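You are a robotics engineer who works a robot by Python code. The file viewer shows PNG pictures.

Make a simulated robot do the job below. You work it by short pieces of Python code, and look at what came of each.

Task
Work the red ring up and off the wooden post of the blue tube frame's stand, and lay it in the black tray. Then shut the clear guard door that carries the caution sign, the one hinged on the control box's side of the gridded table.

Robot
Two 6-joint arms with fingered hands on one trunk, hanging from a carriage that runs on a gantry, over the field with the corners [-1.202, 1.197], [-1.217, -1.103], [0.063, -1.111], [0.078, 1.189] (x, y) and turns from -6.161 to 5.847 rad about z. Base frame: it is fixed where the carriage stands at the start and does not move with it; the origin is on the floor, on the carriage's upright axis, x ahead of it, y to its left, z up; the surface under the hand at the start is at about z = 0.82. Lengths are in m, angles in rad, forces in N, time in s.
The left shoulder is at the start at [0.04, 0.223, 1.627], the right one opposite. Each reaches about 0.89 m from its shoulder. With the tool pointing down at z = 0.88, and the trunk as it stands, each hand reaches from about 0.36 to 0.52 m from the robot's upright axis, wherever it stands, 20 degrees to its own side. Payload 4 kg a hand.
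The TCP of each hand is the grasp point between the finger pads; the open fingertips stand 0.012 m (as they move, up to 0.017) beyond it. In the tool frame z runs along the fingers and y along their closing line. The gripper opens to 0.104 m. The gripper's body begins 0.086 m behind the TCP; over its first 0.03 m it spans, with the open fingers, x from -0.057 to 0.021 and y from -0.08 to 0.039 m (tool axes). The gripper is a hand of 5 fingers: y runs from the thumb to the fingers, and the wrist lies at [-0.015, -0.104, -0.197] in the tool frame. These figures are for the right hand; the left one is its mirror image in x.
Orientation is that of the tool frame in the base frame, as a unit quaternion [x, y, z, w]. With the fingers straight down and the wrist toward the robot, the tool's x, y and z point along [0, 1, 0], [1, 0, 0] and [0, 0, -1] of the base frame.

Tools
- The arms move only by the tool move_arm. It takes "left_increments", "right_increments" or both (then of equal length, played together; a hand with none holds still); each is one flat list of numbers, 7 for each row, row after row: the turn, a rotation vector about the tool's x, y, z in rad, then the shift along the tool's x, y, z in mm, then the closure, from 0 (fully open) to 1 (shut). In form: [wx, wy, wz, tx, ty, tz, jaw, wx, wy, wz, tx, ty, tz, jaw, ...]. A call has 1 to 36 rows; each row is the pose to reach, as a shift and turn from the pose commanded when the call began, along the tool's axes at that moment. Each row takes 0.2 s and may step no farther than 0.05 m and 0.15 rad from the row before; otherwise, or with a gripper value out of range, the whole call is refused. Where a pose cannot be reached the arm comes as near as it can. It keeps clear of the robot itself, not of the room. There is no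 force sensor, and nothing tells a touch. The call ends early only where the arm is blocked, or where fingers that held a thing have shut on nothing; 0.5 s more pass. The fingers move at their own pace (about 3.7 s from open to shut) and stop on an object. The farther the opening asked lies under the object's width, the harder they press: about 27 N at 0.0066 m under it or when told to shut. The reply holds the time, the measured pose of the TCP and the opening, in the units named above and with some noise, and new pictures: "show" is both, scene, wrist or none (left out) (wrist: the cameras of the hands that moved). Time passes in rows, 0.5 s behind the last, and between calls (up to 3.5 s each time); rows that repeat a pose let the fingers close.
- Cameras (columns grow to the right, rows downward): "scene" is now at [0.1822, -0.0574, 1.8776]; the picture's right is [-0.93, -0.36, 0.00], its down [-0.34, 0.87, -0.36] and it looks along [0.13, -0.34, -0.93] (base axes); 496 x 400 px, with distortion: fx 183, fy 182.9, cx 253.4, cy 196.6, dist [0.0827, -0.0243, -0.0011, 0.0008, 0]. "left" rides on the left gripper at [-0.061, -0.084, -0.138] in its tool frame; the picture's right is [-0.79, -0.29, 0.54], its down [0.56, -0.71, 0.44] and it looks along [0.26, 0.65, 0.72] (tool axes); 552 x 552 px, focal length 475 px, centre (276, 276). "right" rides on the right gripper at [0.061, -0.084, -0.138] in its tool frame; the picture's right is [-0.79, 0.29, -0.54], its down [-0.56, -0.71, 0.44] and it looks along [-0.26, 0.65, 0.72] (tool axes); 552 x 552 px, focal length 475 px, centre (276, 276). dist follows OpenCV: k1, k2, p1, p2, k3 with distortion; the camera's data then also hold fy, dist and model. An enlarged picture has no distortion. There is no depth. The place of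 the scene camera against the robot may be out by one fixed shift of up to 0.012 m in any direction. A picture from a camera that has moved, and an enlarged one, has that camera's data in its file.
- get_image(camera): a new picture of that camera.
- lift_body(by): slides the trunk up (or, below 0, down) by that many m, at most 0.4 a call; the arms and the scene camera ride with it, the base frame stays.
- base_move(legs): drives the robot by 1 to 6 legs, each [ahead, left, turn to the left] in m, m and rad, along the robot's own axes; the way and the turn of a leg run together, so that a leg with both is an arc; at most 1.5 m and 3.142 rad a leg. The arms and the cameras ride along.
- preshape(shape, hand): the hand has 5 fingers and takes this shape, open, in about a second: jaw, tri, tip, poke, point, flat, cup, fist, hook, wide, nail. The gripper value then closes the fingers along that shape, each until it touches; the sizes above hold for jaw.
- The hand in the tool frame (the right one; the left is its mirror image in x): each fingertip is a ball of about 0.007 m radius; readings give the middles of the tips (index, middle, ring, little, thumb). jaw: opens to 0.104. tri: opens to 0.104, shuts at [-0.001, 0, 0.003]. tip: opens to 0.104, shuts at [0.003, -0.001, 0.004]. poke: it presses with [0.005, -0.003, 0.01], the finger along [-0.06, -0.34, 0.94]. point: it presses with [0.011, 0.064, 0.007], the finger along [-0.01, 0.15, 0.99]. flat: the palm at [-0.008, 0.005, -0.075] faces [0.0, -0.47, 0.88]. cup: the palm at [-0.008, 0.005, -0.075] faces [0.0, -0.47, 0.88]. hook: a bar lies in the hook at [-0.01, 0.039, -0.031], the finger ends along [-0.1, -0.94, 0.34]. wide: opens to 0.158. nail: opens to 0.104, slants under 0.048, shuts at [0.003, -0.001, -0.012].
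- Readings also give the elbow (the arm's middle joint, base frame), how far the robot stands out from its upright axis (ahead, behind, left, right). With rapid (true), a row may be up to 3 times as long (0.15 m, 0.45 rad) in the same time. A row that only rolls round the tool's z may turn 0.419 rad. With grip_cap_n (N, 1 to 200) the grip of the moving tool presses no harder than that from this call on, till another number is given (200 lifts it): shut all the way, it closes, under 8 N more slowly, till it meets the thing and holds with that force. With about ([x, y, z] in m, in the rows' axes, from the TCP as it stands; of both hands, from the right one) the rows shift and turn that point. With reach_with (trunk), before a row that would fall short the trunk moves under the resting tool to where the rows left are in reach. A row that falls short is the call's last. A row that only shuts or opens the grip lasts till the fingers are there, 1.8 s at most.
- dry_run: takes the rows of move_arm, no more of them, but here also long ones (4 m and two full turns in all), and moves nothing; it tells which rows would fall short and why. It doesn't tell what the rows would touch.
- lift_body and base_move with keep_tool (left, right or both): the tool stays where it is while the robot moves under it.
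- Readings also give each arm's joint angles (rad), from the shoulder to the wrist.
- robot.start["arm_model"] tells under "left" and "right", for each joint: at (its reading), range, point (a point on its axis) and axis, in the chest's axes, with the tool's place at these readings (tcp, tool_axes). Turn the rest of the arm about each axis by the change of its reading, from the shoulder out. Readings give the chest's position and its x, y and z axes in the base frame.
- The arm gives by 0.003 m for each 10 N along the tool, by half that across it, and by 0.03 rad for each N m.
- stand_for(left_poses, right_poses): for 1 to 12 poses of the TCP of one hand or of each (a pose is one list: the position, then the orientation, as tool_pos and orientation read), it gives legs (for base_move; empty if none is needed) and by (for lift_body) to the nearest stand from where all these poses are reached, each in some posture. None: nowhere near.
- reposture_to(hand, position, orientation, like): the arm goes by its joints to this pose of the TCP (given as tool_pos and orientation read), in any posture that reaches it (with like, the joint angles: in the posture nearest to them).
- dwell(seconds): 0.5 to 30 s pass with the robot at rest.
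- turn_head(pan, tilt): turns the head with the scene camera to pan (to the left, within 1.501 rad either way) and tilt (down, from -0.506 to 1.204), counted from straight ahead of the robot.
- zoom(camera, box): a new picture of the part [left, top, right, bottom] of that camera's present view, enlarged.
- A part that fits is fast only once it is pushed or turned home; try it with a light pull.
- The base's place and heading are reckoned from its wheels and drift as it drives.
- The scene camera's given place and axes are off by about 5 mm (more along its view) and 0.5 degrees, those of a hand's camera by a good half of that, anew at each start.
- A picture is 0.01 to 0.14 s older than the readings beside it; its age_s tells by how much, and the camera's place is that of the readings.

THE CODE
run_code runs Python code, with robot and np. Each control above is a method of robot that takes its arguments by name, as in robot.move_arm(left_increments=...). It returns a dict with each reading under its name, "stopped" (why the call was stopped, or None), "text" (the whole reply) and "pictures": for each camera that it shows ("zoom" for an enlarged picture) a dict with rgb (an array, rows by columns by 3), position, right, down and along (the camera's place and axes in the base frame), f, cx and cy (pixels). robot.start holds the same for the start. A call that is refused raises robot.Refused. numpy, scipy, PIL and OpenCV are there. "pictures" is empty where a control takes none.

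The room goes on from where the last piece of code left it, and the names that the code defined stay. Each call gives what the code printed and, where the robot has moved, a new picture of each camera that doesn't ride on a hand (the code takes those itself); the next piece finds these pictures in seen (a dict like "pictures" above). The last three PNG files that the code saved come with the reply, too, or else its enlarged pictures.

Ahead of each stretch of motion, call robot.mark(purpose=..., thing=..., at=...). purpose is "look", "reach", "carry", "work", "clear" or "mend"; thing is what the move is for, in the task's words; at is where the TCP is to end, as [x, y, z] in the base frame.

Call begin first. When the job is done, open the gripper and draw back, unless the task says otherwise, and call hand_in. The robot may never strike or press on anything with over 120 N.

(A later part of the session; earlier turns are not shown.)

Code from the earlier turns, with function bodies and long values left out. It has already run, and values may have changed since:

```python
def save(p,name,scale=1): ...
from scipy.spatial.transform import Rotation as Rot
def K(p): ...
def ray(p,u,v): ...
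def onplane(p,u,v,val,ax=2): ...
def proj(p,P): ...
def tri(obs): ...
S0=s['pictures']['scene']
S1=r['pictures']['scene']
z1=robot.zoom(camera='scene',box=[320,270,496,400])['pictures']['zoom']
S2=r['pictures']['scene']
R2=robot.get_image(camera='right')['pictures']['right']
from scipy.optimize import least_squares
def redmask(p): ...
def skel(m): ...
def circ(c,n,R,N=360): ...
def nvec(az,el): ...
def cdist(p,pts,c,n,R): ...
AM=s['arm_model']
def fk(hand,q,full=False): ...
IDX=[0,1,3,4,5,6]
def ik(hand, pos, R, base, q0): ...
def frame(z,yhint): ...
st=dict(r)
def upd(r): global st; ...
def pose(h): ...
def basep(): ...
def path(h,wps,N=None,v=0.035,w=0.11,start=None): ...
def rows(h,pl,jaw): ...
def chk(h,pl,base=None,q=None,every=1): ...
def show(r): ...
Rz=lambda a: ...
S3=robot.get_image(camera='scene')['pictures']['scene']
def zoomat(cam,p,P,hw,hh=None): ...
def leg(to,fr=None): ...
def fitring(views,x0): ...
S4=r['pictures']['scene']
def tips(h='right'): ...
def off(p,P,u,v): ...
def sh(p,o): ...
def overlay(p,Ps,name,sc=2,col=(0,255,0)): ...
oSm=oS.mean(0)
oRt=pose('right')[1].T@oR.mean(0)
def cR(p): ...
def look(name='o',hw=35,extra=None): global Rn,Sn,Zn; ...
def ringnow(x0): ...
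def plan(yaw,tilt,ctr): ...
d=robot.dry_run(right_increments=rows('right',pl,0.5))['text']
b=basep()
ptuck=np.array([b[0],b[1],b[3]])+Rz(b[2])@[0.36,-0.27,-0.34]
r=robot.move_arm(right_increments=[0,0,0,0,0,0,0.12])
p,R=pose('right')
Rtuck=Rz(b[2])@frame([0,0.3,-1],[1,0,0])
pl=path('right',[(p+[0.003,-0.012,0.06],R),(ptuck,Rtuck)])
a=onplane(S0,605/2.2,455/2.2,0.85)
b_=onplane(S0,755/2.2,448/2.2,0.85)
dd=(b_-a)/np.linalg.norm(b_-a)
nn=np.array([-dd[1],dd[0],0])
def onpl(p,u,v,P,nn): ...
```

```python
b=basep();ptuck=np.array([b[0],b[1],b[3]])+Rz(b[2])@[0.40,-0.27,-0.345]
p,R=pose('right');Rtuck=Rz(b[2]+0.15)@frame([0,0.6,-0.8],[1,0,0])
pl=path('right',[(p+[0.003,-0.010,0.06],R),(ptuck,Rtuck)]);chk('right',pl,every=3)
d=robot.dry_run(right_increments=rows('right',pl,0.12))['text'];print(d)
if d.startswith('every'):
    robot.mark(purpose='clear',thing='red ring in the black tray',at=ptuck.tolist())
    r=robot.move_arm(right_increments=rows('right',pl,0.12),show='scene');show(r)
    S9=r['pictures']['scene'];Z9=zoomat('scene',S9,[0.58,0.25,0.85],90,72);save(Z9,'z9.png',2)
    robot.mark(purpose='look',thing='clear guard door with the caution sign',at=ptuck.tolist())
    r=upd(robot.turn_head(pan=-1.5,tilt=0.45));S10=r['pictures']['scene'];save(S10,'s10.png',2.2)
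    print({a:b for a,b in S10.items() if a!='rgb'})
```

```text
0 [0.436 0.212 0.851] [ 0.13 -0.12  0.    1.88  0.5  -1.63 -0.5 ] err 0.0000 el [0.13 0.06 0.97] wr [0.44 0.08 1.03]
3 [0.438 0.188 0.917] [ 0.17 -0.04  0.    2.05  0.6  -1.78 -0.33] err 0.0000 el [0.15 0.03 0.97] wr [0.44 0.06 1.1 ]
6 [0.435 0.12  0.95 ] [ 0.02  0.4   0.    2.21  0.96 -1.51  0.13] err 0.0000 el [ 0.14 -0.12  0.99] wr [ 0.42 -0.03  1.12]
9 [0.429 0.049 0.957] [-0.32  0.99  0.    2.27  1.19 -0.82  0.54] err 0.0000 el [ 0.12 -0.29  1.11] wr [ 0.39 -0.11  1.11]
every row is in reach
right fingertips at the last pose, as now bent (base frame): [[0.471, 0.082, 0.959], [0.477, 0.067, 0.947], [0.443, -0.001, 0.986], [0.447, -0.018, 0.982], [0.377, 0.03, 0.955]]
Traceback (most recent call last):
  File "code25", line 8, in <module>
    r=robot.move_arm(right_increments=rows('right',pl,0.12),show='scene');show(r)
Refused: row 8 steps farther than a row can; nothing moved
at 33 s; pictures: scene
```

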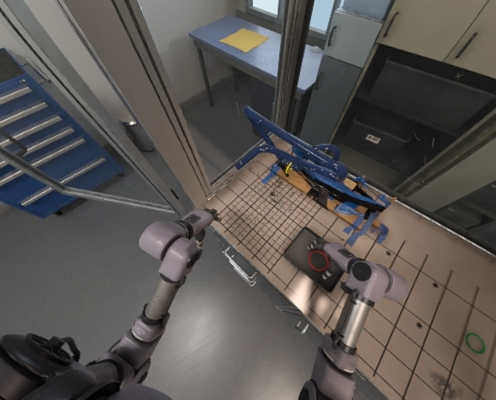

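```python
def steps(h,pl):
    W=[pose(h)]+pl
    return max(np.linalg.norm(a[0]-b[0]) for a,b in zip(W,W[1:])),max(Rot.from_matrix(a[1].T@b[1]).magnitude() for a,b in zip(W,W[1:]))
ptuck=np.array([b[0],b[1],b[3]])+Rz(b[2])@[0.42,-0.21,-0.345]
Rtuck=Rz(b[2]+0.55)@frame([0,0.35,-0.94],[1,0,0])
pl=path('right',[(p+[0.003,-0.010,0.06],R),(ptuck,Rtuck)]);chk('right',pl,every=3);print(steps('right',pl))
d=robot.dry_run(right_increments=rows('right',pl,0.12))['text'];print(d)
if d.startswith('every'):
    robot.mark(purpose='clear',thing='red ring in the black tray',at=ptuck.tolist())
    r=robot.move_arm(right_increments=rows('right',pl,0.12),show='scene');show(r)
    S9=r['pictures']['scene'];Z9=zoomat('scene',S9,[0.58,0.25,0.85],90,72);save(Z9,'z9.png',2)
    robot.mark(purpose='look',thing='clear guard door with the caution sign',at=ptuck.tolist())
    r=upd(robot.turn_head(pan=-1.5,tilt=0.45));S10=r['pictures']['scene'];save(S10,'s10.png',2.2)
    print({a:b for a,b in S10.items() if a!='rgb'})
```

```text
0 [0.436 0.212 0.85 ] [ 0.13 -0.12  0.    1.87  0.5  -1.63 -0.5 ] err 0.0000 el [0.13 0.06 0.97] wr [0.44 0.08 1.03]
3 [0.437 0.182 0.925] [ 0.17 -0.02  0.    2.08  0.61 -1.81 -0.31] err 0.0000 el [0.15 0.03 0.97] wr [0.44 0.05 1.11]
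6 [0.431 0.113 0.957] [ 0.07  0.36  0.    2.24  0.92 -1.65  0.03] err 0.0000 el [ 0.15 -0.11  0.98] wr [ 0.42 -0.02  1.14]
(np.float64(0.03499924128027146), 0.06286990145330121)
every row is in reach
right fingertips at the last pose, as now bent (base frame): [[0.458, 0.16, 0.956], [0.471, 0.147, 0.949], [0.457, 0.079, 0.999], [0.468, 0.065, 1.0], [0.392, 0.074, 0.954]]
stopped None
t 34.7
left_tool_pos [0.2327, 0.5659, 0.9155]
left_orientation [0.602, 0.798, 0.0, 0.0]
right_tool_pos [0.4284, 0.1143, 0.9576]
right_orientation [0.358, 0.917, 0.058, -0.167]
right_width 0.0916
right_fingertips [[0.0103, 0.0527, 0.0039], [-0.0104, 0.0524, 0.0034], [-0.0255, -0.0072, -0.0552], [-0.0414, -0.0098, -0.062], [-0.0006, -0.0538, 0.0028]]
right_joint angles [0.072, 0.347, 0.0, 2.246, 0.901, -1.676, 0.035]
left_joint angles [-0.291, 0.094, 0.0, 2.45, 0.056, -1.51, 0.073]
right_elbow [0.1503, -0.1052, 0.9811]
robot x, y, heading [-0.0293, 0.1959, 0.272]
chest position [-0.0303, 0.1993, 1.3019]
stands out [0.497, 0.098, 0.345, 0.406]
{'position': array([0.1605, 0.1432, 1.6184]), 'right': array([-0.9395, -0.3427,  0.    ]), 'down': array([-0.1491,  0.4088, -0.9004]), 'along': array([ 0.3085, -0.8459, -0.4351]), 'f': 183.0, 'cx': 253.4, 'cy': 196.6, 'fy': 182.9, 'dist': array([ 0.0827, -0.0243, -0.0011,  0.0008,  0.    ]), 'model': 'radial', 'age_s': 0.038}
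at 37 s; pictures: scene, z9.png, s10.png
```

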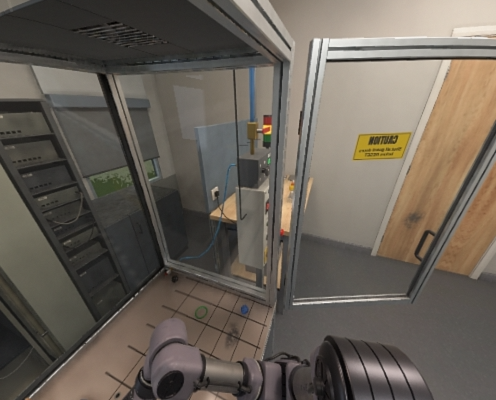

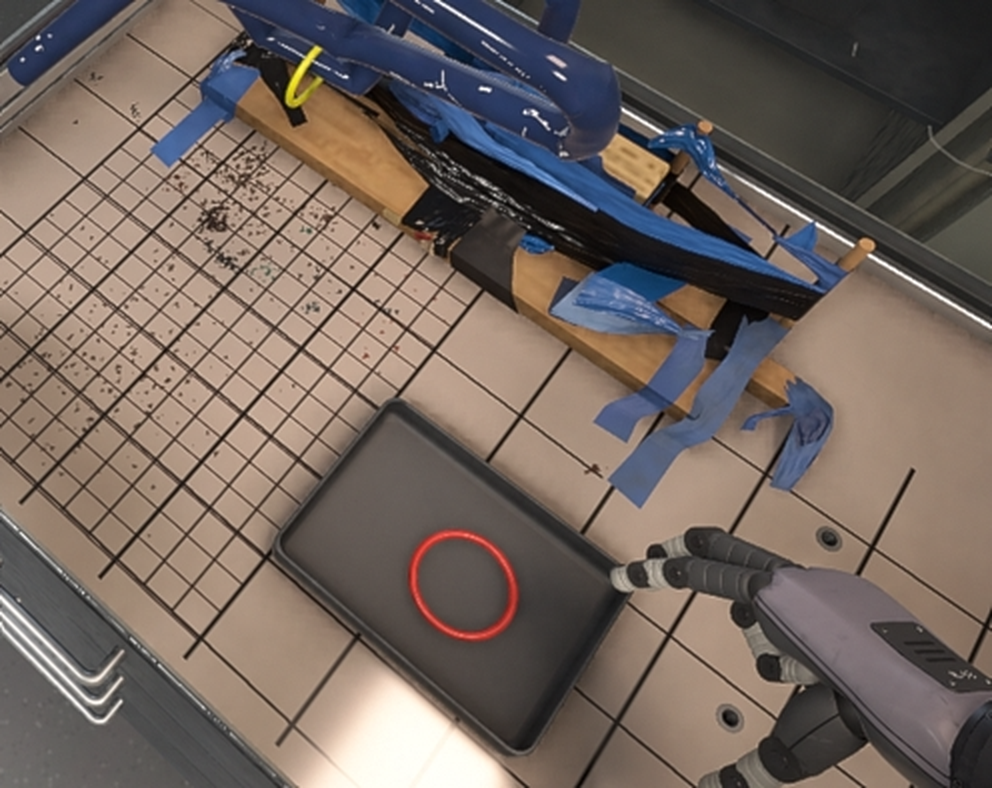

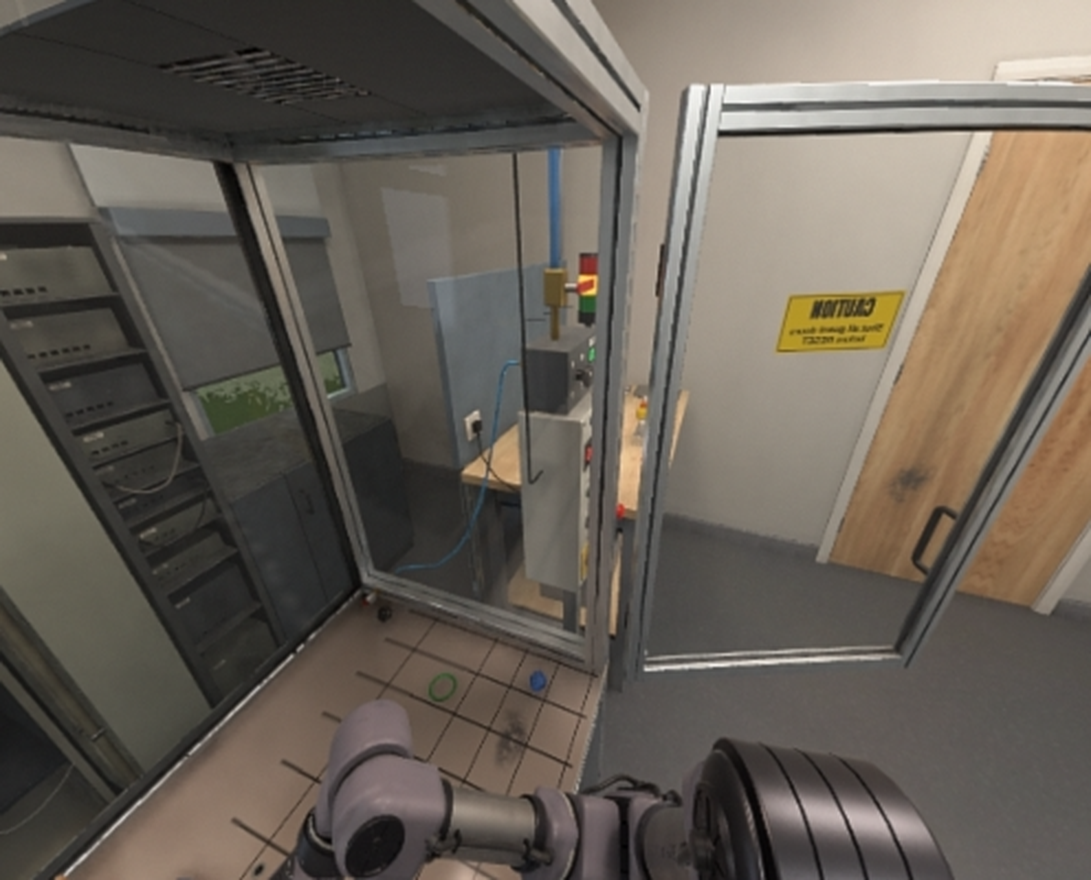

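```python
Za=robot.zoom(camera='scene',box=[375,205,480,315])['pictures']['zoom'];save(Za,'za.png',2)
Zb=robot.zoom(camera='scene',box=[245,250,335,325])['pictures']['zoom'];save(Zb,'zb.png',2)
Zc=robot.zoom(camera='scene',box=[255,25,425,170])['pictures']['zoom'];save(Zc,'zc.png',2)
print(Za['rgb'].shape,Zb['rgb'].shape,Zc['rgb'].shape)
print('sign',tri([(S0,766/2.2,280/2.2),(S10,777/2.2,352/2.2)]),tri([(S0,947/2.2,216/2.2),(S10,905/2.2,290/2.2)]))
```

```text
(394, 496, 3) (394, 496, 3) (394, 496, 3)
sign (array([ 0.0707, -0.4843,  1.4711]), [0.0019, 0.0019]) (array([-0.0627, -0.5471,  1.5455]), [0.0016, 0.0016])
at 37 s; pictures: za.png, zb.png, zc.png
```

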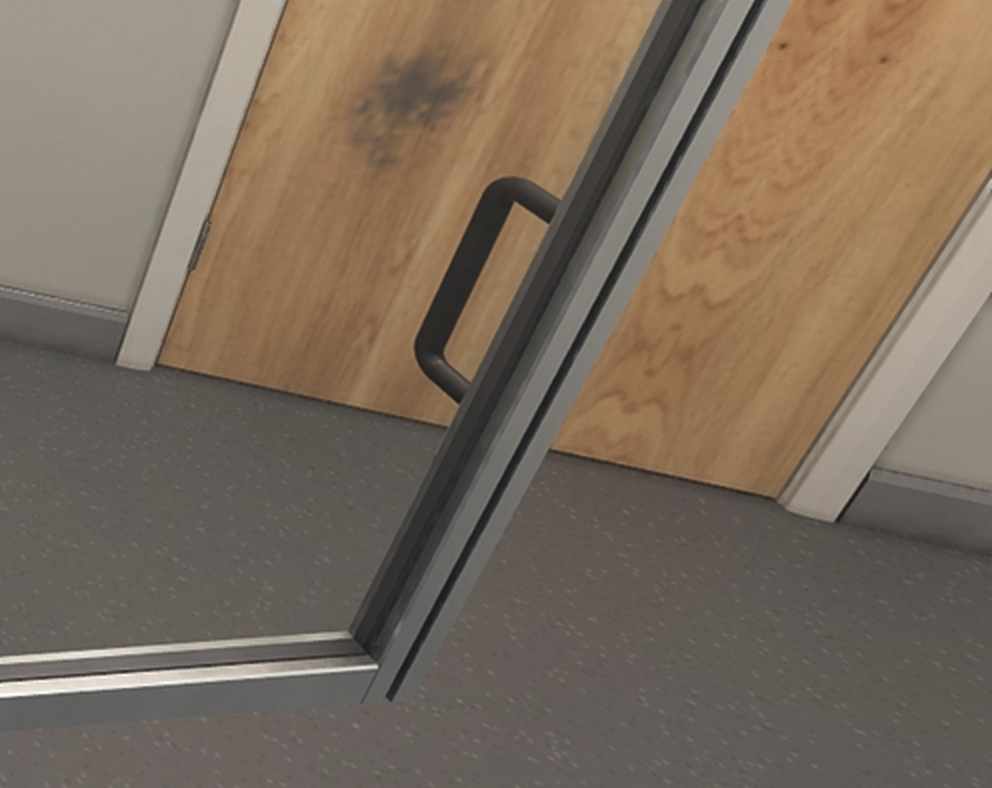

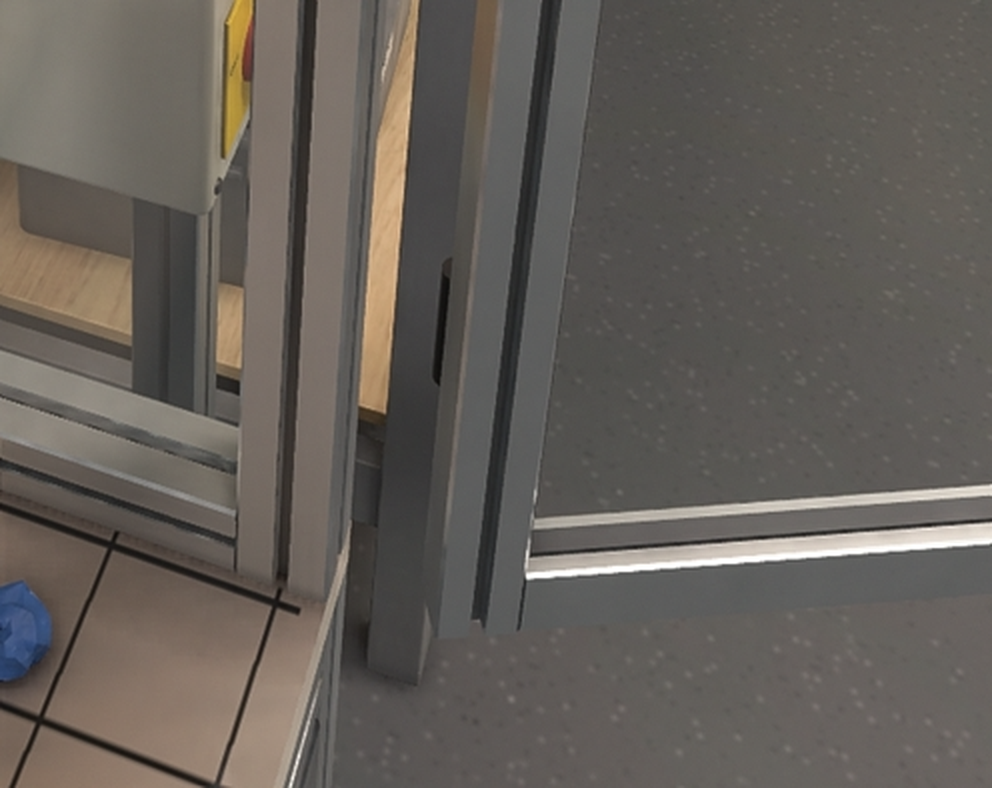

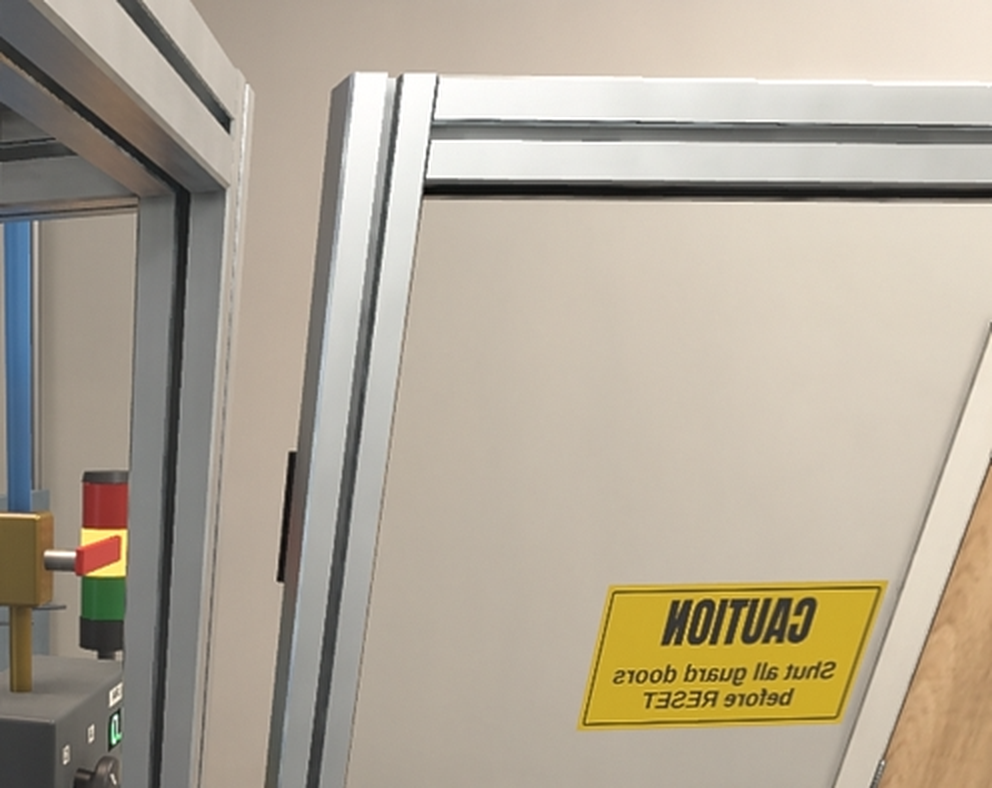

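```python
print('green',onplane(S10,443/2.2,687/2.2,0.822),onplane(sh(S4,oSm),951/2,686/2,0.822),onplane(S4,951/2,686/2,0.822))
print('gridend',onplane(Zb,299/2,610/2,0.819),onplane(sh(R2,Rot.from_quat([.707,.707,0,0]).as_matrix()@oRt),295/1.6,661/1.6,0.819))
print('post base',onplane(Zb,325/2,597/2,0.819),onplane(Zb,237/2,570/2,0.819),onplane(Zb,338/2,560/2,0.819))
for z in (0.81,0.825,0.84):
    A=onplane(Zb,440/2,638/2,z);B=onplane(Za,405/2,699/2,z);dd=(B-A)/np.linalg.norm(B-A);nn=np.array([-dd[1],dd[0],0])
    print(z,A,B,np.linalg.norm(B-A),np.degrees(np.arctan2(-dd[0],dd[1])))
    print('  top',onpl(Zc,355/2,72/2,A,nn),'stile in',onpl(Za,362/2,703/2,A,nn),'edge up',onpl(Za,790/2,5/2,A,nn))
    print('  sign off',(np.array([0.0707,-0.4843,0])-A)@nn,(np.array([-0.0627,-0.5471,0])-A)@nn)
    Hc=B-dd*0.02
    for u,v in [(507,190),(428,350)]:
        X=onpl(Za,u/2,v/2,Hc,dd);print('  handle',X,(X-A)@nn)
print('hinge low',tri([(Zb,447/2,263/2),(z1,150,293)]),tri([(Zb,440/2,380/2),(z1,128,283)]))
print('corner',tri([(Zb,440/2,638/2),(z1,72,260)]))
```

```text
green [ 0.5446 -0.26    0.822 ] [ 0.5479 -0.2573  0.822 ] [ 0.5624 -0.2729  0.822 ]
gridend [ 0.2673 -0.3831  0.819 ] [ 0.2735 -0.3783  0.819 ]
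post base [ 0.2586 -0.3922  0.819 ] [ 0.2964 -0.391   0.819 ] [ 0.2575 -0.41    0.819 ]
0.81 [ 0.2107 -0.3974  0.81  ] [-0.3185 -0.6405  0.81  ] 0.5823472510528395 114.67493307834017
  top [ 0.2172 -0.3944  1.7455] stile in [-0.2924 -0.6286  0.8095] edge up [-0.3212 -0.6418  1.307 ]
  sign off 0.020507890540625694 0.021883240069728662
  handle [-0.2751 -0.687   1.1579] 0.060362875476249744
  handle [-0.2746 -0.6881  1.0408] 0.06159154071667399
0.825 [ 0.2098 -0.3874  0.825 ] [-0.3096 -0.626   0.825 ] 0.5715416983984696 114.6749330783402
  top [ 0.2161 -0.3845  1.7432] stile in [-0.284  -0.6142  0.8245] edge up [-0.3123 -0.6272  1.3128]
  sign off 0.030011976773016376 0.031387326302119364
  handle [-0.2668 -0.6712  1.1666] 0.05895662299976485
  handle [-0.2663 -0.6723  1.0518] 0.0601618759770848
0.84 [ 0.2089 -0.3773  0.84  ] [-0.3007 -0.6114  0.84  ] 0.5607361457440997 114.6749330783402
  top [ 0.2151 -0.3745  1.7408] stile in [-0.2756 -0.5999  0.8395] edge up [-0.3034 -0.6127  1.3186]
  sign off 0.039516063005407075 0.040891412534510035
  handle [-0.2585 -0.6554  1.1754] 0.05755037052328005
  handle [-0.258  -0.6565  1.0628] 0.058732211237495675
hinge low (array([ 0.2339, -0.4511,  0.9596]), [0.004, 0.004]) (array([ 0.2328, -0.4637,  0.8767]), [0.0036, 0.0036])
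corner (array([ 0.2209, -0.4412,  0.7418]), [0.0062, 0.0062])
at 37 s; pictures: none, as the robot has not moved
```

```python
import time
H=np.array([0.229,-0.417,0]);PH0=np.radians(114.7)
dv=lambda f:np.array([-np.sin(f),np.cos(f),0]);mv=lambda f:np.array([-np.cos(f),-np.sin(f),0])
Ff=np.array([0,0.882,0.471]);Fn=np.array([0,-0.471,0.882]);Ft=np.stack([Ff,Fn,[1,0,0]],1) # finger dir, palm normal, index side
tipF=np.array([-0.01,0.106,-0.02])
def hand(tip,yaw,pitch=0,roll=0):
    R=Rot.from_euler('ZYX',[yaw,-pitch,roll]).as_matrix()@Ft.T
    return np.array(tip)-R@tipF,R
# fast analytic-jacobian IK
def mk(h):
    m=AM[h];ax=np.array(m['axis'])[IDX];ax/=np.linalg.norm(ax,axis=1)[:,None]
    return ax,np.array(m['point'])[IDX],np.array(m['at'])[IDX],np.array(m['tcp']),np.array(m['tool_axes']).T,np.array(m['range'])[IDX]
MR=mk('right');KK=[np.array([[0,-a[2],a[1]],[a[2],0,-a[0]],[-a[1],a[0],0]]) for a in MR[0]];K2=[k@k for k in KK]
def fk2(q):
    ax,pt,at,tcp,ta,rg=MR;R=np.eye(3);t=np.zeros(3);A=[];P=[]
    for i in range(6):
        A.append(R@ax[i]);P.append(R@pt[i]+t);d=q[i]-at[i]
        Ri=np.eye(3)+np.sin(d)*KK[i]+(1-np.cos(d))*K2[i];t=t+R@(pt[i]-Ri@pt[i]);R=R@Ri
    return R@tcp+t,R@ta,np.array(A),np.array(P)
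def ik2(pos,R,base,q,it=25):
    Rb=Rz(base[2]);o=np.array([base[0],base[1],base[3]]);p=Rb.T@(pos-o);Rr=Rb.T@R;q=np.array(q,float);rg=MR[5]
    for k in range(it):
        a,b,A,P=fk2(q);E=Rr@b.T;w=0.5*np.array([E[2,1]-E[1,2],E[0,2]-E[2,0],E[1,0]-E[0,1]])
        e=np.r_[p-a,0.2*w]
        if e@e<1e-9:break
        J=np.vstack([np.cross(A,a-P).T,0.2*A.T]);dq=J.T@np.linalg.solve(J@J.T+1e-5*np.eye(6),e)
        dq*=min(1,0.3/np.abs(dq).max());q=np.clip(q+dq,rg[:,0],rg[:,1])
    return q,np.sqrt(e@e),P@Rb.T+o
def sweep(rho,z,y0,y1,pitch,roll,N=13):
    return [hand(H+rho*dv(f)-0.005*mv(f)+[0,0,z],y1+(y0-y1)*f/PH0,pitch,roll) for f in np.linspace(0,PH0,N)]
def evalp(base,pl,q,verbose=False):
    Q=[];em=0
    for p,R in pl:
        q,e,P=ik2(p,R,base,q);Q.append(q);em=max(em,e)
        if verbose: print((p+R@tipF).round(2),q.round(2),'%.4f'%e,'el',P[2].round(2),'wr',P[4].round(2))
        elif e>2e-3: return None
    return np.array(Q)
t0=time.time()
for roll in (0,-0.6):
    print('roll',roll);evalp((-0.634,-0.11,0.2,1.30),sweep(0.48,1.08,0.78,0.3,0.1,roll),[0.6,0,0,0.9,0.8,-0.5,0.5],True)
print(time.time()-t0)
```

```text
roll 0
Traceback (most recent call last):
  File "code29", line 41, in <module>
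    print('roll',roll);evalp((-0.634,-0.11,0.2,1.30),sweep(0.48,1.08,0.78,0.3,0.1,roll),[0.6,0,0,0.9,0.8,-0.5,0.5],True)
                       ~~~~~^^^^^^^^^^^^^^^^^^^^^^^^^^^^^^^^^^^^^^^^^^^^^^^^^^^^^^^^^^^^^^^^^^^^^^^^^^^^^^^^^^^^^^^^^^^^
  File "code29", line 35, in evalp
    q,e,P=ik2(p,R,base,q);Q.append(q);em=max(em,e)
          ~~~^^^^^^^^^^^^
  File "code29", line 28, in ik2
    dq*=min(1,0.3/np.abs(dq).max());q=np.clip(q+dq,rg[:,0],rg[:,1])
                                              ~^~~
ValueError: operands could not be broadcast together with shapes (7,) (6,)
at 37 s; pictures: none, as the robot has not moved
```

```python
t0=time.time()
for roll in (0,-0.6):
    print('roll',roll);evalp((-0.634,-0.11,0.2,1.30),sweep(0.48,1.08,0.78,0.3,0.1,roll),[0.6,0,0.9,0.8,-0.5,0.5],True)
print(time.time()-t0)
print(hand([0,0,0],0,0,-0.6)[1]@Fn)
```

```text
roll 0
[0.23 0.06 1.08] [ 0.85 -0.24  0.82  1.36 -0.37  0.05] 0.0000 el [-0.3  -0.19  1.1 ] wr [-0.   -0.07  1.05]
[0.15 0.06 1.08] [ 0.53 -0.36  1.34  0.88 -0.53  0.43] 0.0000 el [-0.39 -0.16  1.04] wr [-0.08 -0.09  1.05]
[0.08 0.04 1.08] [ 0.28 -0.4   1.69  0.78 -0.72  0.46] 0.0214 el [-0.46 -0.17  1.  ] wr [-0.15 -0.13  1.04]
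[0.   0.01 1.08] [ 0.06 -0.4   1.99  0.79 -0.9   0.44] 0.0362 el [-0.53 -0.18  0.99] wr [-0.21 -0.18  1.04]
[-0.06 -0.04  1.08] [-0.14 -0.4   2.24  0.88 -1.02  0.45] 0.0164 el [-0.59 -0.19  0.98] wr [-0.28 -0.22  1.05]
[-0.12 -0.09  1.08] [-0.33 -0.22  2.44  1.06 -0.98  0.53] 0.0000 el [-0.64 -0.26  0.97] wr [-0.33 -0.27  1.05]
[-0.17 -0.15  1.08] [-0.55  0.32  2.51  1.36 -0.57  0.58] 0.0239 el [-0.67 -0.45  1.01] wr [-0.37 -0.34  1.03]
[-0.21 -0.22  1.08] [-0.98  0.99  2.51  0.95  0.19  1.07] 0.0739 el [-0.59 -0.65  1.2 ] wr [-0.41 -0.44  1.04]
[-0.24 -0.3   1.08] [-1.06  0.93  2.24  0.05  0.68  1.92] 0.0452 el [-0.63 -0.64  1.21] wr [-0.43 -0.47  1.03]
[-0.25 -0.38  1.08] [-1.05  1.05  2.15  0.35  0.73  1.68] 0.1009 el [-0.57 -0.66  1.23] wr [-0.4  -0.51  1.  ]
[-0.25 -0.46  1.08] [-0.95  1.12  1.9   0.36  1.    1.84] 0.1260 el [-0.52 -0.66  1.25] wr [-0.36 -0.58  0.99]
[-0.24 -0.54  1.08] [-1.15  1.45  1.71  0.66  1.34  1.76] 0.1483 el [-0.57 -0.65  1.2 ] wr [-0.34 -0.65  0.98]
[-0.21 -0.61  1.08] [-1.14  1.42  1.07  0.42  1.9   2.1 ] 0.0275 el [-0.54 -0.65  1.21] wr [-0.35 -0.82  1.03]
roll -0.6
[0.23 0.06 1.08] [ 0.85 -0.34  0.83  0.47 -0.37  0.28] 0.0000 el [-0.31 -0.16  1.11] wr [-0.01 -0.06  1.08]
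[0.15 0.06 1.08] [ 0.54 -0.4   1.33  0.33 -0.61  0.29] 0.0218 el [-0.39 -0.15  1.04] wr [-0.08 -0.09  1.08]
[0.08 0.04 1.08] [ 0.3  -0.4   1.71  0.33 -0.83  0.18] 0.0701 el [-0.46 -0.16  1.01] wr [-0.14 -0.15  1.07]
[0.   0.01 1.08] [ 0.1  -0.4   2.02  0.38 -1.03  0.07] 0.0889 el [-0.52 -0.18  0.99] wr [-0.21 -0.2   1.07]
[-0.06 -0.04  1.08] [-0.09 -0.4   2.28  0.49 -1.19  0.01] 0.0707 el [-0.58 -0.19  0.98] wr [-0.28 -0.24  1.08]
[-0.12 -0.09  1.08] [-0.28 -0.4   2.49  0.67 -1.22  0.08] 0.0051 el [-0.64 -0.2   0.99] wr [-0.34 -0.27  1.08]
[-0.17 -0.15  1.08] [-0.52  0.09  2.51  0.9  -0.9   0.3 ] 0.0605 el [-0.69 -0.38  0.99] wr [-0.37 -0.34  1.04]
[-0.21 -0.22  1.08] [-0.95  0.89  2.51  0.6  -0.04  0.85] 0.0480 el [-0.65 -0.61  1.15] wr [-0.41 -0.43  1.06]
[-0.24 -0.3   1.08] [-1.15  1.03  2.45  0.3   0.24  1.07] 0.0711 el [-0.66 -0.63  1.19] wr [-0.44 -0.45  1.05]
[-0.25 -0.38  1.08] [-1.12  1.02  2.32 -0.    0.34  1.33] 0.1384 el [-0.62 -0.65  1.21] wr [-0.42 -0.46  1.04]
[-0.25 -0.46  1.08] [-1.15  1.18  2.28  0.3   0.36  1.06] 0.2060 el [-0.62 -0.65  1.2 ] wr [-0.41 -0.49  1.02]
[-0.24 -0.54  1.08] [-1.09  1.16  2.08 -0.    0.45  1.38] 0.2624 el [-0.57 -0.66  1.23] wr [-0.39 -0.52  1.01]
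[-0.21 -0.61  1.08] [-1.15  1.34  1.91  0.3   0.57  1.24] 0.2924 el [-0.57 -0.65  1.22] wr [-0.37 -0.58  0.99]
0.14610052108764648
[ 0.      0.8251 -0.5645]
at 37 s; pictures: none, as the robot has not moved
```

```python
def fkv(Q):
    ax,pt,at,tcp,ta,rg=MR;N=len(Q);R=np.tile(np.eye(3),(N,1,1));t=np.zeros((N,3));A=[];P=[]
    for i in range(6):
        A.append(R@ax[i]);P.append(R@pt[i]+t);d=(Q[:,i]-at[i])[:,None,None]
        Ri=np.eye(3)+np.sin(d)*KK[i]+(1-np.cos(d))*K2[i];t=t+np.einsum('nij,nj->ni',R,pt[i]-Ri@pt[i]);R=R@Ri
    return R@tcp+t,R@ta,np.stack(A,1),np.stack(P,1)
pos_=lambda x:np.maximum(x,0)
def ddoor(X,PH):
    D=np.stack([-np.sin(PH),np.cos(PH)],-1);M=np.stack([-np.cos(PH),-np.sin(PH)],-1);E=X[...,:2]-H[:2]
    a=(E*D).sum(-1);b=(E*M).sum(-1);return np.hypot(pos_(a-0.585)+pos_(-a),b+0.015)
N=13;PH=np.linspace(0,PH0,N)
def detj(p,A,P):
    J=np.concatenate([np.cross(A,p[:,None]-P),A],2);return np.linalg.det(J)
pp,_,AA,PP=fkv(np.array(st['right_joint angles'])[IDX][None]);print('det now',detj(pp,AA,PP));SG=np.sign(detj(pp,AA,PP))[0]
def res(x,verbose=False,cz=1.302):
    bx,by,bh,rho,z=x[:5];Q=x[5:].reshape(N,6);Rb=Rz(bh);o=np.array([bx,by,cz])
    p,R,A,P=fkv(Q);dj=detj(p,A,P)*SG;p=p@Rb.T+o;R=Rb@R;P=P@Rb.T+o
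    tip=p+R@tipF;D=np.array([dv(f) for f in PH]);M=np.array([mv(f) for f in PH])
    tgt=H+rho*D-0.005*M+[0,0,z]
    e=Rot.from_matrix(R@Ft).as_euler('ZYX');rel=e[:,0]-(PH-np.pi/2)
    lo=MR[5][:,0]+0.1;hi=MR[5][:,1]-0.06;lo[1]=-0.08;lo[2]=0.8
    head=o+Rb@[0.16,0,0];sho=o+Rb@[0.04,-0.223,0];lh=o+Rb@[0.41,0.24,0]
    out=[300*(tip-tgt).ravel(),30*pos_(lo-Q).ravel(),30*pos_(Q-hi).ravel(),20*pos_(0.33-rel),20*pos_(rel-1.9),20*pos_(np.abs(e[:,1])-0.5),20*pos_(np.abs(e[:,2])-0.7),
      0.15*e[:,1],0.15*e[:,2],1.0*np.diff(Q,axis=0).ravel(),2*np.diff(Q,2,axis=0).ravel(),2*np.diff(e,axis=0).ravel(),4*np.diff(e,2,axis=0).ravel(),300*pos_(0.018-dj),
      100*pos_(0.17-ddoor(P[:,2],PH)),100*pos_(0.11-ddoor(P[:,4],PH)),100*pos_(0.2-ddoor(head,PH)),100*pos_(0.2-ddoor(sho,PH)),100*pos_(0.1-ddoor(lh,PH)),
      [100*pos_(0.45-rho),100*pos_(rho-0.51),100*pos_(0.96-z),100*pos_(z-1.4)]]
    if verbose:
        print('base',x[:5])
        for i in range(N): print(round(np.degrees(PH[i])),tip[i].round(2),Q[i].round(2),'ypr',np.degrees(e[i]).round(),'rel',round(np.degrees(rel[i])),'det %.3f'%dj[i],'el',P[i,2].round(2),'wr',P[i,4].round(2))
    return np.concatenate(out)
sol=[];t0=time.time()
for bh,q0,q1 in [(0.5,[0.7,0,0.9,1,-0.5,0.3],[0.0,1.2,1.2,1.5,-0.8,0.5]),(0.5,[0.7,0,0.9,1.5,-0.5,0.3],[0.5,1.3,1.2,2.2,-1.5,0.0]),(0.4,[0.7,0,0.9,0.5,-0.5,0.3],[-0.8,1.0,1.2,0.3,1.2,1.8])]:
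    x0=np.r_[-0.7,-0.1,bh,0.48,1.05,np.linspace(q0,q1,N).ravel()]
    o=least_squares(res,x0,max_nfev=150);sol.append(o);print('cost',o.cost,time.time()-t0);res(o.x,True)
```

```text
det now [-0.0154]
cost 4.086878571681534 4.429249048233032
base [-0.6091 -0.0584  0.1519  0.4406  0.959 ]
0 [0.23 0.02 0.96] [ 0.72 -0.11  0.83  1.48 -0.57  0.12] ypr [21.  4.  6.] rel 111 det 0.016 el [-0.3  -0.2   1.06] wr [ 0.   -0.13  0.97]
10 [0.16 0.02 0.96] [ 0.49 -0.06  1.11  1.63 -0.75 -0.01] ypr [28. -4.  5.] rel 109 det 0.026 el [-0.35 -0.22  1.01] wr [-0.05 -0.16  0.93]
19 [0.09 0.   0.96] [ 0.32  0.01  1.29  1.78 -0.91 -0.13] ypr [ 35. -10.   2.] rel 106 det 0.031 el [-0.4  -0.26  0.98] wr [-0.09 -0.2   0.9 ]
29 [ 0.02 -0.03  0.96] [ 0.18  0.11  1.41  1.94 -1.05 -0.24] ypr [ 41. -15.  -1.] rel 103 det 0.034 el [-0.44 -0.3   0.97] wr [-0.13 -0.24  0.89]
38 [-0.04 -0.07  0.96] [ 0.06  0.24  1.48  2.11 -1.16 -0.34] ypr [ 47. -18.  -4.] rel 99 det 0.035 el [-0.47 -0.35  0.97] wr [-0.17 -0.29  0.87]
48 [-0.09 -0.12  0.96] [-0.04  0.39  1.51  2.28 -1.27 -0.46] ypr [ 52. -21.  -7.] rel 94 det 0.036 el [-0.5  -0.4   0.98] wr [-0.2  -0.35  0.87]
57 [-0.14 -0.18  0.96] [-0.13  0.55  1.5   2.44 -1.38 -0.58] ypr [ 56. -21. -11.] rel 89 det 0.036 el [-0.52 -0.45  1.01] wr [-0.23 -0.42  0.87]
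67 [-0.17 -0.24  0.96] [-0.21  0.72  1.45  2.58 -1.48 -0.71] ypr [ 59. -21. -14.] rel 82 det 0.034 el [-0.53 -0.5   1.04] wr [-0.26 -0.49  0.87]
76 [-0.2  -0.31  0.96] [-0.28  0.88  1.35  2.69 -1.58 -0.85] ypr [ 61. -19. -19.] rel 74 det 0.032 el [-0.53 -0.54  1.08] wr [-0.28 -0.56  0.89]
86 [-0.21 -0.38  0.96] [-0.33  1.02  1.21  2.76 -1.66 -0.97] ypr [ 60. -15. -23.] rel 64 det 0.027 el [-0.52 -0.57  1.12] wr [-0.3  -0.64  0.91]
96 [-0.21 -0.45  0.96] [-0.37  1.13  1.05  2.8  -1.71 -1.07] ypr [ 57.  -9. -28.] rel 51 det 0.022 el [-0.51 -0.58  1.15] wr [-0.31 -0.71  0.94]
105 [-0.2  -0.53  0.96] [-0.38  1.22  0.9   2.81 -1.69 -1.12] ypr [ 51.  -2. -34.] rel 36 det 0.017 el [-0.5  -0.59  1.18] wr [-0.33 -0.77  0.98]
115 [-0.17 -0.6   0.96] [-0.39  1.31  0.79  2.8  -1.6  -1.12] ypr [ 43.   7. -40.] rel 18 det 0.013 el [-0.49 -0.6   1.21] wr [-0.34 -0.81  1.02]
cost 4.086878661472971 7.904391050338745
base [-0.6091 -0.0584  0.1519  0.4406  0.959 ]
0 [0.23 0.02 0.96] [ 0.72 -0.11  0.83  1.48 -0.57  0.12] ypr [21.  4.  6.] rel 111 det 0.016 el [-0.3  -0.2   1.06] wr [ 0.   -0.13  0.97]
10 [0.16 0.02 0.96] [ 0.49 -0.06  1.11  1.63 -0.75 -0.01] ypr [28. -4.  5.] rel 109 det 0.026 el [-0.35 -0.22  1.01] wr [-0.05 -0.16  0.93]
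19 [0.09 0.   0.96] [ 0.32  0.01  1.29  1.78 -0.91 -0.13] ypr [ 35. -10.   2.] rel 106 det 0.031 el [-0.4  -0.26  0.98] wr [-0.09 -0.2   0.9 ]
29 [ 0.02 -0.03  0.96] [ 0.18  0.11  1.41  1.94 -1.05 -0.24] ypr [ 41. -15.  -1.] rel 103 det 0.034 el [-0.44 -0.3   0.97] wr [-0.13 -0.24  0.89]
38 [-0.04 -0.07  0.96] [ 0.06  0.24  1.48  2.11 -1.16 -0.34] ypr [ 47. -18.  -4.] rel 99 det 0.035 el [-0.47 -0.35  0.97] wr [-0.17 -0.29  0.87]
48 [-0.09 -0.12  0.96] [-0.04  0.39  1.51  2.28 -1.27 -0.46] ypr [ 52. -21.  -7.] rel 94 det 0.036 el [-0.5  -0.4   0.98] wr [-0.2  -0.35  0.87]
57 [-0.14 -0.18  0.96] [-0.13  0.55  1.5   2.44 -1.38 -0.58] ypr [ 56. -21. -11.] rel 89 det 0.036 el [-0.52 -0.45  1.01] wr [-0.23 -0.42  0.87]
67 [-0.17 -0.24  0.96] [-0.21  0.72  1.45  2.58 -1.48 -0.71] ypr [ 59. -21. -14.] rel 82 det 0.034 el [-0.53 -0.5   1.04] wr [-0.26 -0.49  0.87]
76 [-0.2  -0.31  0.96] [-0.28  0.88  1.35  2.69 -1.58 -0.85] ypr [ 61. -19. -19.] rel 74 det 0.032 el [-0.53 -0.54  1.08] wr [-0.28 -0.56  0.89]
86 [-0.21 -0.38  0.96] [-0.33  1.02  1.21  2.76 -1.66 -0.97] ypr [ 60. -15. -23.] rel 64 det 0.027 el [-0.52 -0.57  1.12] wr [-0.3  -0.64  0.91]
96 [-0.21 -0.45  0.96] [-0.37  1.13  1.05  2.8  -1.71 -1.07] ypr [ 57.  -9. -28.] rel 51 det 0.022 el [-0.51 -0.58  1.15] wr [-0.31 -0.71  0.94]
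105 [-0.2  -0.53  0.96] [-0.38  1.22  0.9   2.81 -1.69 -1.12] ypr [ 51.  -2. -34.] rel 36 det 0.017 el [-0.5  -0.59  1.18] wr [-0.33 -0.77  0.98]
115 [-0.17 -0.6   0.96] [-0.39  1.31  0.79  2.8  -1.6  -1.12] ypr [ 43.   7. -40.] rel 18 det 0.013 el [-0.49 -0.6   1.21] wr [-0.34 -0.81  1.02]
cost 34.341220001218616 10.758717060089111
base [-0.6549 -0.0075  0.049   0.4284  1.0606]
0 [0.23 0.01 1.06] [ 0.92 -0.13  0.79  1.32 -0.66  0.47] ypr [21.  6. 13.] rel 111 det 0.017 el [-0.32 -0.17  1.12] wr [-0.   -0.14  1.07]
10 [0.16 0.01 1.06] [ 0.67 -0.09  1.19  1.27 -0.88  0.42] ypr [29.  0.  3.] rel 109 det 0.032 el [-0.37 -0.19  1.05] wr [-0.05 -0.17  1.05]
19 [ 0.09 -0.01  1.06] [ 0.47 -0.05  1.53  1.21 -1.01  0.39] ypr [32. -2. -7.] rel 103 det 0.035 el [-0.42 -0.2   1.01] wr [-0.1  -0.2   1.05]
29 [ 0.03 -0.04  1.06] [ 0.28 -0.01  1.82  1.14 -1.08  0.37] ypr [ 32.  -3. -17.] rel 94 det 0.030 el [-0.48 -0.22  0.98] wr [-0.17 -0.23  1.06]
38 [-0.03 -0.08  1.06] [ 0.1   0.09  2.07  1.1  -1.08  0.36] ypr [ 31.  -3. -26.] rel 83 det 0.023 el [-0.54 -0.26  0.96] wr [-0.23 -0.26  1.07]
48 [-0.08 -0.13  1.06] [-0.09  0.29  2.26  1.1  -0.96  0.39] ypr [ 29.  -2. -33.] rel 72 det 0.015 el [-0.6  -0.33  0.97] wr [-0.29 -0.3   1.08]
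57 [-0.13 -0.18  1.06] [-0.32  0.7   2.38  1.18 -0.62  0.49] ypr [ 28.  -1. -38.] rel 61 det 0.007 el [-0.65 -0.45  1.04] wr [-0.34 -0.35  1.09]
67 [-0.16 -0.24  1.06] [-0.97  1.75  2.05  0.7   0.7   1.14] ypr [ 44.  -4. -40.] rel 67 det 0.006 el [-0.52 -0.56  1.31] wr [-0.32 -0.47  1.08]
76 [-0.19 -0.31  1.06] [-1.06  1.86  1.58  0.34  1.24  1.46] ypr [ 62.  -1. -39.] rel 75 det 0.017 el [-0.49 -0.55  1.32] wr [-0.27 -0.57  1.09]
86 [-0.2  -0.38  1.06] [-1.05  1.87  1.28  0.16  1.48  1.61] ypr [ 67.   7. -38.] rel 71 det 0.019 el [-0.49 -0.55  1.33] wr [-0.26 -0.64  1.13]
96 [-0.2  -0.45  1.06] [-1.02  1.84  1.06  0.05  1.59  1.72] ypr [ 64.  16. -38.] rel 59 det 0.017 el [-0.49 -0.56  1.32] wr [-0.26 -0.7   1.16]
105 [-0.19 -0.52  1.06] [-0.97  1.8   0.9  -0.01  1.59  1.86] ypr [ 55.  23. -39.] rel 40 det 0.014 el [-0.51 -0.56  1.32] wr [-0.28 -0.74  1.2 ]
115 [-0.16 -0.59  1.06] [-0.97  1.79  0.78  0.02  1.53  2.01] ypr [ 42.  29. -40.] rel 17 det 0.012 el [-0.51 -0.56  1.32] wr [-0.29 -0.77  1.22]
at 37 s; pictures: none, as the robot has not moved
```

```python
PS=np.radians(52)
N1,N2=8,7;PHs=np.r_[np.linspace(PH0,PS,N1),np.linspace(PS,0,N2)]
def res2(x,verbose=False,cz=1.302,fix=None):
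    b1=x[:3];b2=x[3:6];rho,z=x[6:8];Q=x[8:].reshape(-1,6);PH=PHs
    Bs=np.array([b1]*N1+[b2]*N2);Rb=Rot.from_euler('z',Bs[:,2:3]).as_matrix();o=np.c_[Bs[:,:2],np.full(len(Bs),cz)]
    p,R,A,P=fkv(Q);dj=detj(p,A,P)*SG;p=np.einsum('nij,nj->ni',Rb,p)+o;R=Rb@R;P=np.einsum('nij,nkj->nki',Rb,P)+o[:,None]
    tip=p+R@tipF;D=np.array([dv(f) for f in PH]);M=np.array([mv(f) for f in PH])
    tgt=H+rho*D-0.005*M+[0,0,z]
    e=Rot.from_matrix(R@Ft).as_euler('ZYX');rel=e[:,0]-(PH-np.pi/2)
    lo=MR[5][:,0]+0.3;hi=MR[5][:,1]-0.3;lo[1]=0.0;lo[2]=1.0;hi[3]=2.3
    head=o+Rb@[0.16,0,0];sho=o+Rb@[0.04,-0.223,0];lh=o+Rb@[0.41,0.24,0]
    out=[300*(tip-tgt).ravel(),100*(e[N1]-e[N1-1]),30*pos_(lo-Q).ravel(),30*pos_(Q-hi).ravel(),20*pos_(0.62-rel),20*pos_(rel-1.85),20*pos_(np.abs(e[:,1])-0.4),20*pos_(np.abs(e[:,2])-0.5),
      0.3*e[:,1],0.3*e[:,2],300*pos_(0.02-dj),
      100*pos_(0.18-ddoor(P[:,2],PH)),100*pos_(0.12-ddoor(P[:,4],PH)),100*pos_(0.25-ddoor(head,PH)),100*pos_(0.25-ddoor(sho,PH)),100*pos_(0.12-ddoor(lh,PH)),
      [100*(rho-0.49),100*pos_(0.95-z),100*pos_(z-1.4),30*pos_(b1[0]+0.85),1*(b1[2]-0.28)],1.0*(b1-b2)]
    for sl in (slice(0,N1),slice(N1,None)): out+=[np.diff(Q[sl],axis=0).ravel(),2*np.diff(Q[sl],2,axis=0).ravel(),2*np.diff(e[sl],axis=0).ravel(),4*np.diff(e[sl],2,axis=0).ravel()]
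    if verbose:
        print('base',x[:8])
        for i in range(len(PH)): print(round(np.degrees(PH[i])),tip[i].round(2),Q[i].round(2),'ypr',np.degrees(e[i]).round(),'rel',round(np.degrees(rel[i])),'det %.3f'%dj[i],'el',P[i,2].round(2),'wr',P[i,4].round(2))
    return np.concatenate(out)
x0=np.r_[-0.88,-0.35,0.28,-0.58,0,0.28,0.49,1.0,np.linspace([0.3,0.9,1.3,2,-1.3,0],[0.5,0,1.1,1.5,-0.8,0],N1).ravel(),np.linspace([0,0.5,1.8,2,-1,0],[0.6,0,1.1,1.4,-0.6,0.1],N2).ravel()]
o2=least_squares(res2,x0,max_nfev=200);print(o2.cost);_=res2(o2.x,True)
```

```text
1.3873290187709648
base [-0.8483 -0.3066  0.2715 -0.5614  0.2052 -0.0655  0.4894  0.9499]
115 [-0.22 -0.62  0.95] [ 0.32  0.97  1.    2.08 -1.69 -0.08] ypr [ 60.  19. -10.] rel 35 det 0.023 el [-0.59 -0.76  1.13] wr [-0.29 -0.86  1.04]
106 [-0.24 -0.54  0.95] [ 0.27  0.9   1.15  2.12 -1.68 -0.08] ypr [68. 15. -9.] rel 52 det 0.027 el [-0.6  -0.75  1.1 ] wr [-0.29 -0.81  1.02]
97 [-0.26 -0.47  0.95] [ 0.26  0.79  1.27  2.1  -1.65 -0.04] ypr [72. 11. -9.] rel 65 det 0.031 el [-0.6  -0.72  1.07] wr [-0.28 -0.74  1.  ]
88 [-0.26 -0.39  0.95] [ 0.28  0.64  1.34  2.01 -1.61  0.  ] ypr [74.  7. -8.] rel 76 det 0.035 el [-0.59 -0.68  1.04] wr [-0.28 -0.67  0.99]
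79 [-0.25 -0.32  0.95] [ 0.33  0.47  1.36  1.89 -1.57  0.04] ypr [74.  4. -8.] rel 85 det 0.037 el [-0.59 -0.63  1.02] wr [-0.27 -0.59  0.97]
70 [-0.23 -0.24  0.95] [ 0.39  0.29  1.32  1.73 -1.5   0.06] ypr [72.  3. -8.] rel 92 det 0.039 el [-0.57 -0.57  1.01] wr [-0.26 -0.52  0.97]
61 [-0.2  -0.18  0.95] [ 0.49  0.14  1.22  1.57 -1.41  0.05] ypr [68.  3. -8.] rel 97 det 0.039 el [-0.56 -0.51  1.02] wr [-0.24 -0.45  0.97]
52 [-0.15 -0.11  0.95] [ 0.62 -0.    1.04  1.41 -1.26  0.04] ypr [62.  5. -8.] rel 100 det 0.035 el [-0.53 -0.45  1.04] wr [-0.23 -0.38  0.97]
52 [-0.15 -0.11  0.95] [ 0.03  0.87  1.4   2.3  -1.71 -0.19] ypr [62.  5. -8.] rel 100 det 0.030 el [-0.52 -0.28  1.08] wr [-0.23 -0.38  0.97]
43 [-0.1  -0.06  0.95] [ 0.06  0.72  1.46  2.23 -1.56 -0.12] ypr [57.  1. -7.] rel 103 det 0.033 el [-0.5  -0.25  1.05] wr [-0.2  -0.31  0.95]
35 [-0.05 -0.01  0.95] [ 0.12  0.55  1.48  2.11 -1.41 -0.06] ypr [50. -3. -5.] rel 105 det 0.035 el [-0.48 -0.2   1.01] wr [-0.17 -0.25  0.94]
26 [0.02 0.03 0.95] [ 0.19  0.38  1.45  1.96 -1.27 -0.02] ypr [42. -4. -4.] rel 106 det 0.036 el [-0.45 -0.15  0.99] wr [-0.14 -0.2   0.93]
17 [0.09 0.05 0.95] [ 0.29  0.22  1.37  1.81 -1.12 -0.  ] ypr [33. -5. -3.] rel 106 det 0.035 el [-0.42 -0.1   0.99] wr [-0.1  -0.14  0.92]
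9 [0.16 0.07 0.95] [ 0.42  0.1   1.23  1.66 -0.96  0.01] ypr [25. -3. -2.] rel 106 det 0.032 el [-0.37 -0.06  1.  ] wr [-0.06 -0.1   0.93]
0 [0.23 0.07 0.95] [ 0.59 -0.    1.    1.53 -0.78  0.03] ypr [16.  0. -1.] rel 106 det 0.025 el [-0.32 -0.03  1.03] wr [-0.01 -0.06  0.95]
at 37 s; pictures: none, as the robot has not moved
```

```python
print('room corner',onplane(S0,1058/2.2,365/2.2,0))
pstart=hand(H+0.49*dv(PH0)+[0,0,0.95],np.radians(60),np.radians(-19),np.radians(-10))[0]
robot.mark(purpose='reach',thing='clear guard door with the caution sign',at=pstart.tolist())
r=robot.base_move(legs=[leg((-0.86,-0.32,0.28))]);show(r)
S11=r['pictures']['scene'];save(S11,'s11.png',2)
if r['stopped'] is None:
    r=upd(robot.turn_head(pan=-0.5,tilt=0.65));S12=r['pictures']['scene'];save(S12,'s12.png',2.2)
    r=robot.preshape(shape='flat',hand='right');show(r)
```

```text
room corner [-1.7489 -1.968   0.    ]
stopped None
t 42.4
left_tool_pos [-0.5983, 0.0442, 0.9149]
left_orientation [0.6, 0.8, 0.001, 0.0]
right_tool_pos [-0.3968, -0.4079, 0.9567]
right_orientation [0.354, 0.918, 0.058, -0.168]
right_width 0.0916
right_fingertips [[0.0103, 0.0527, 0.0039], [-0.0104, 0.0524, 0.0034], [-0.0255, -0.0072, -0.0552], [-0.0414, -0.0098, -0.062], [-0.0006, -0.0538, 0.0028]]
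right_joint angles [0.072, 0.346, 0.0, 2.244, 0.901, -1.676, 0.033]
left_joint angles [-0.291, 0.094, 0.0, 2.45, 0.056, -1.511, 0.072]
right_elbow [-0.6718, -0.6213, 0.9815]
robot x, y, heading [-0.855, -0.3236, 0.279]
chest position [-0.8558, -0.324, 1.3009]
stands out [0.498, 0.098, 0.345, 0.405]
stopped None
t 44.9
left_tool_pos [-0.5982, 0.0442, 0.915]
left_orientation [0.6, 0.8, 0.001, 0.0]
right_tool_pos [-0.3967, -0.4078, 0.9568]
right_orientation [0.354, 0.918, 0.058, -0.168]
right_width 0.0961
right_fingertips [[0.0157, 0.0946, -0.0233], [-0.0091, 0.1042, -0.0165], [-0.0342, 0.0884, -0.0161], [-0.0567, 0.066, -0.0282], [0.0474, 0.0529, -0.0463]]
right_joint angles [0.073, 0.346, 0.0, 2.243, 0.901, -1.676, 0.033]
left_joint angles [-0.291, 0.094, 0.0, 2.45, 0.056, -1.51, 0.072]
right_elbow [-0.6718, -0.6213, 0.9815]
robot x, y, heading [-0.8551, -0.3237, 0.279]
chest position [-0.8558, -0.324, 1.3009]
stands out [0.526, 0.098, 0.345, 0.405]
at 45 s; pictures: scene, s11.png, s12.png
```

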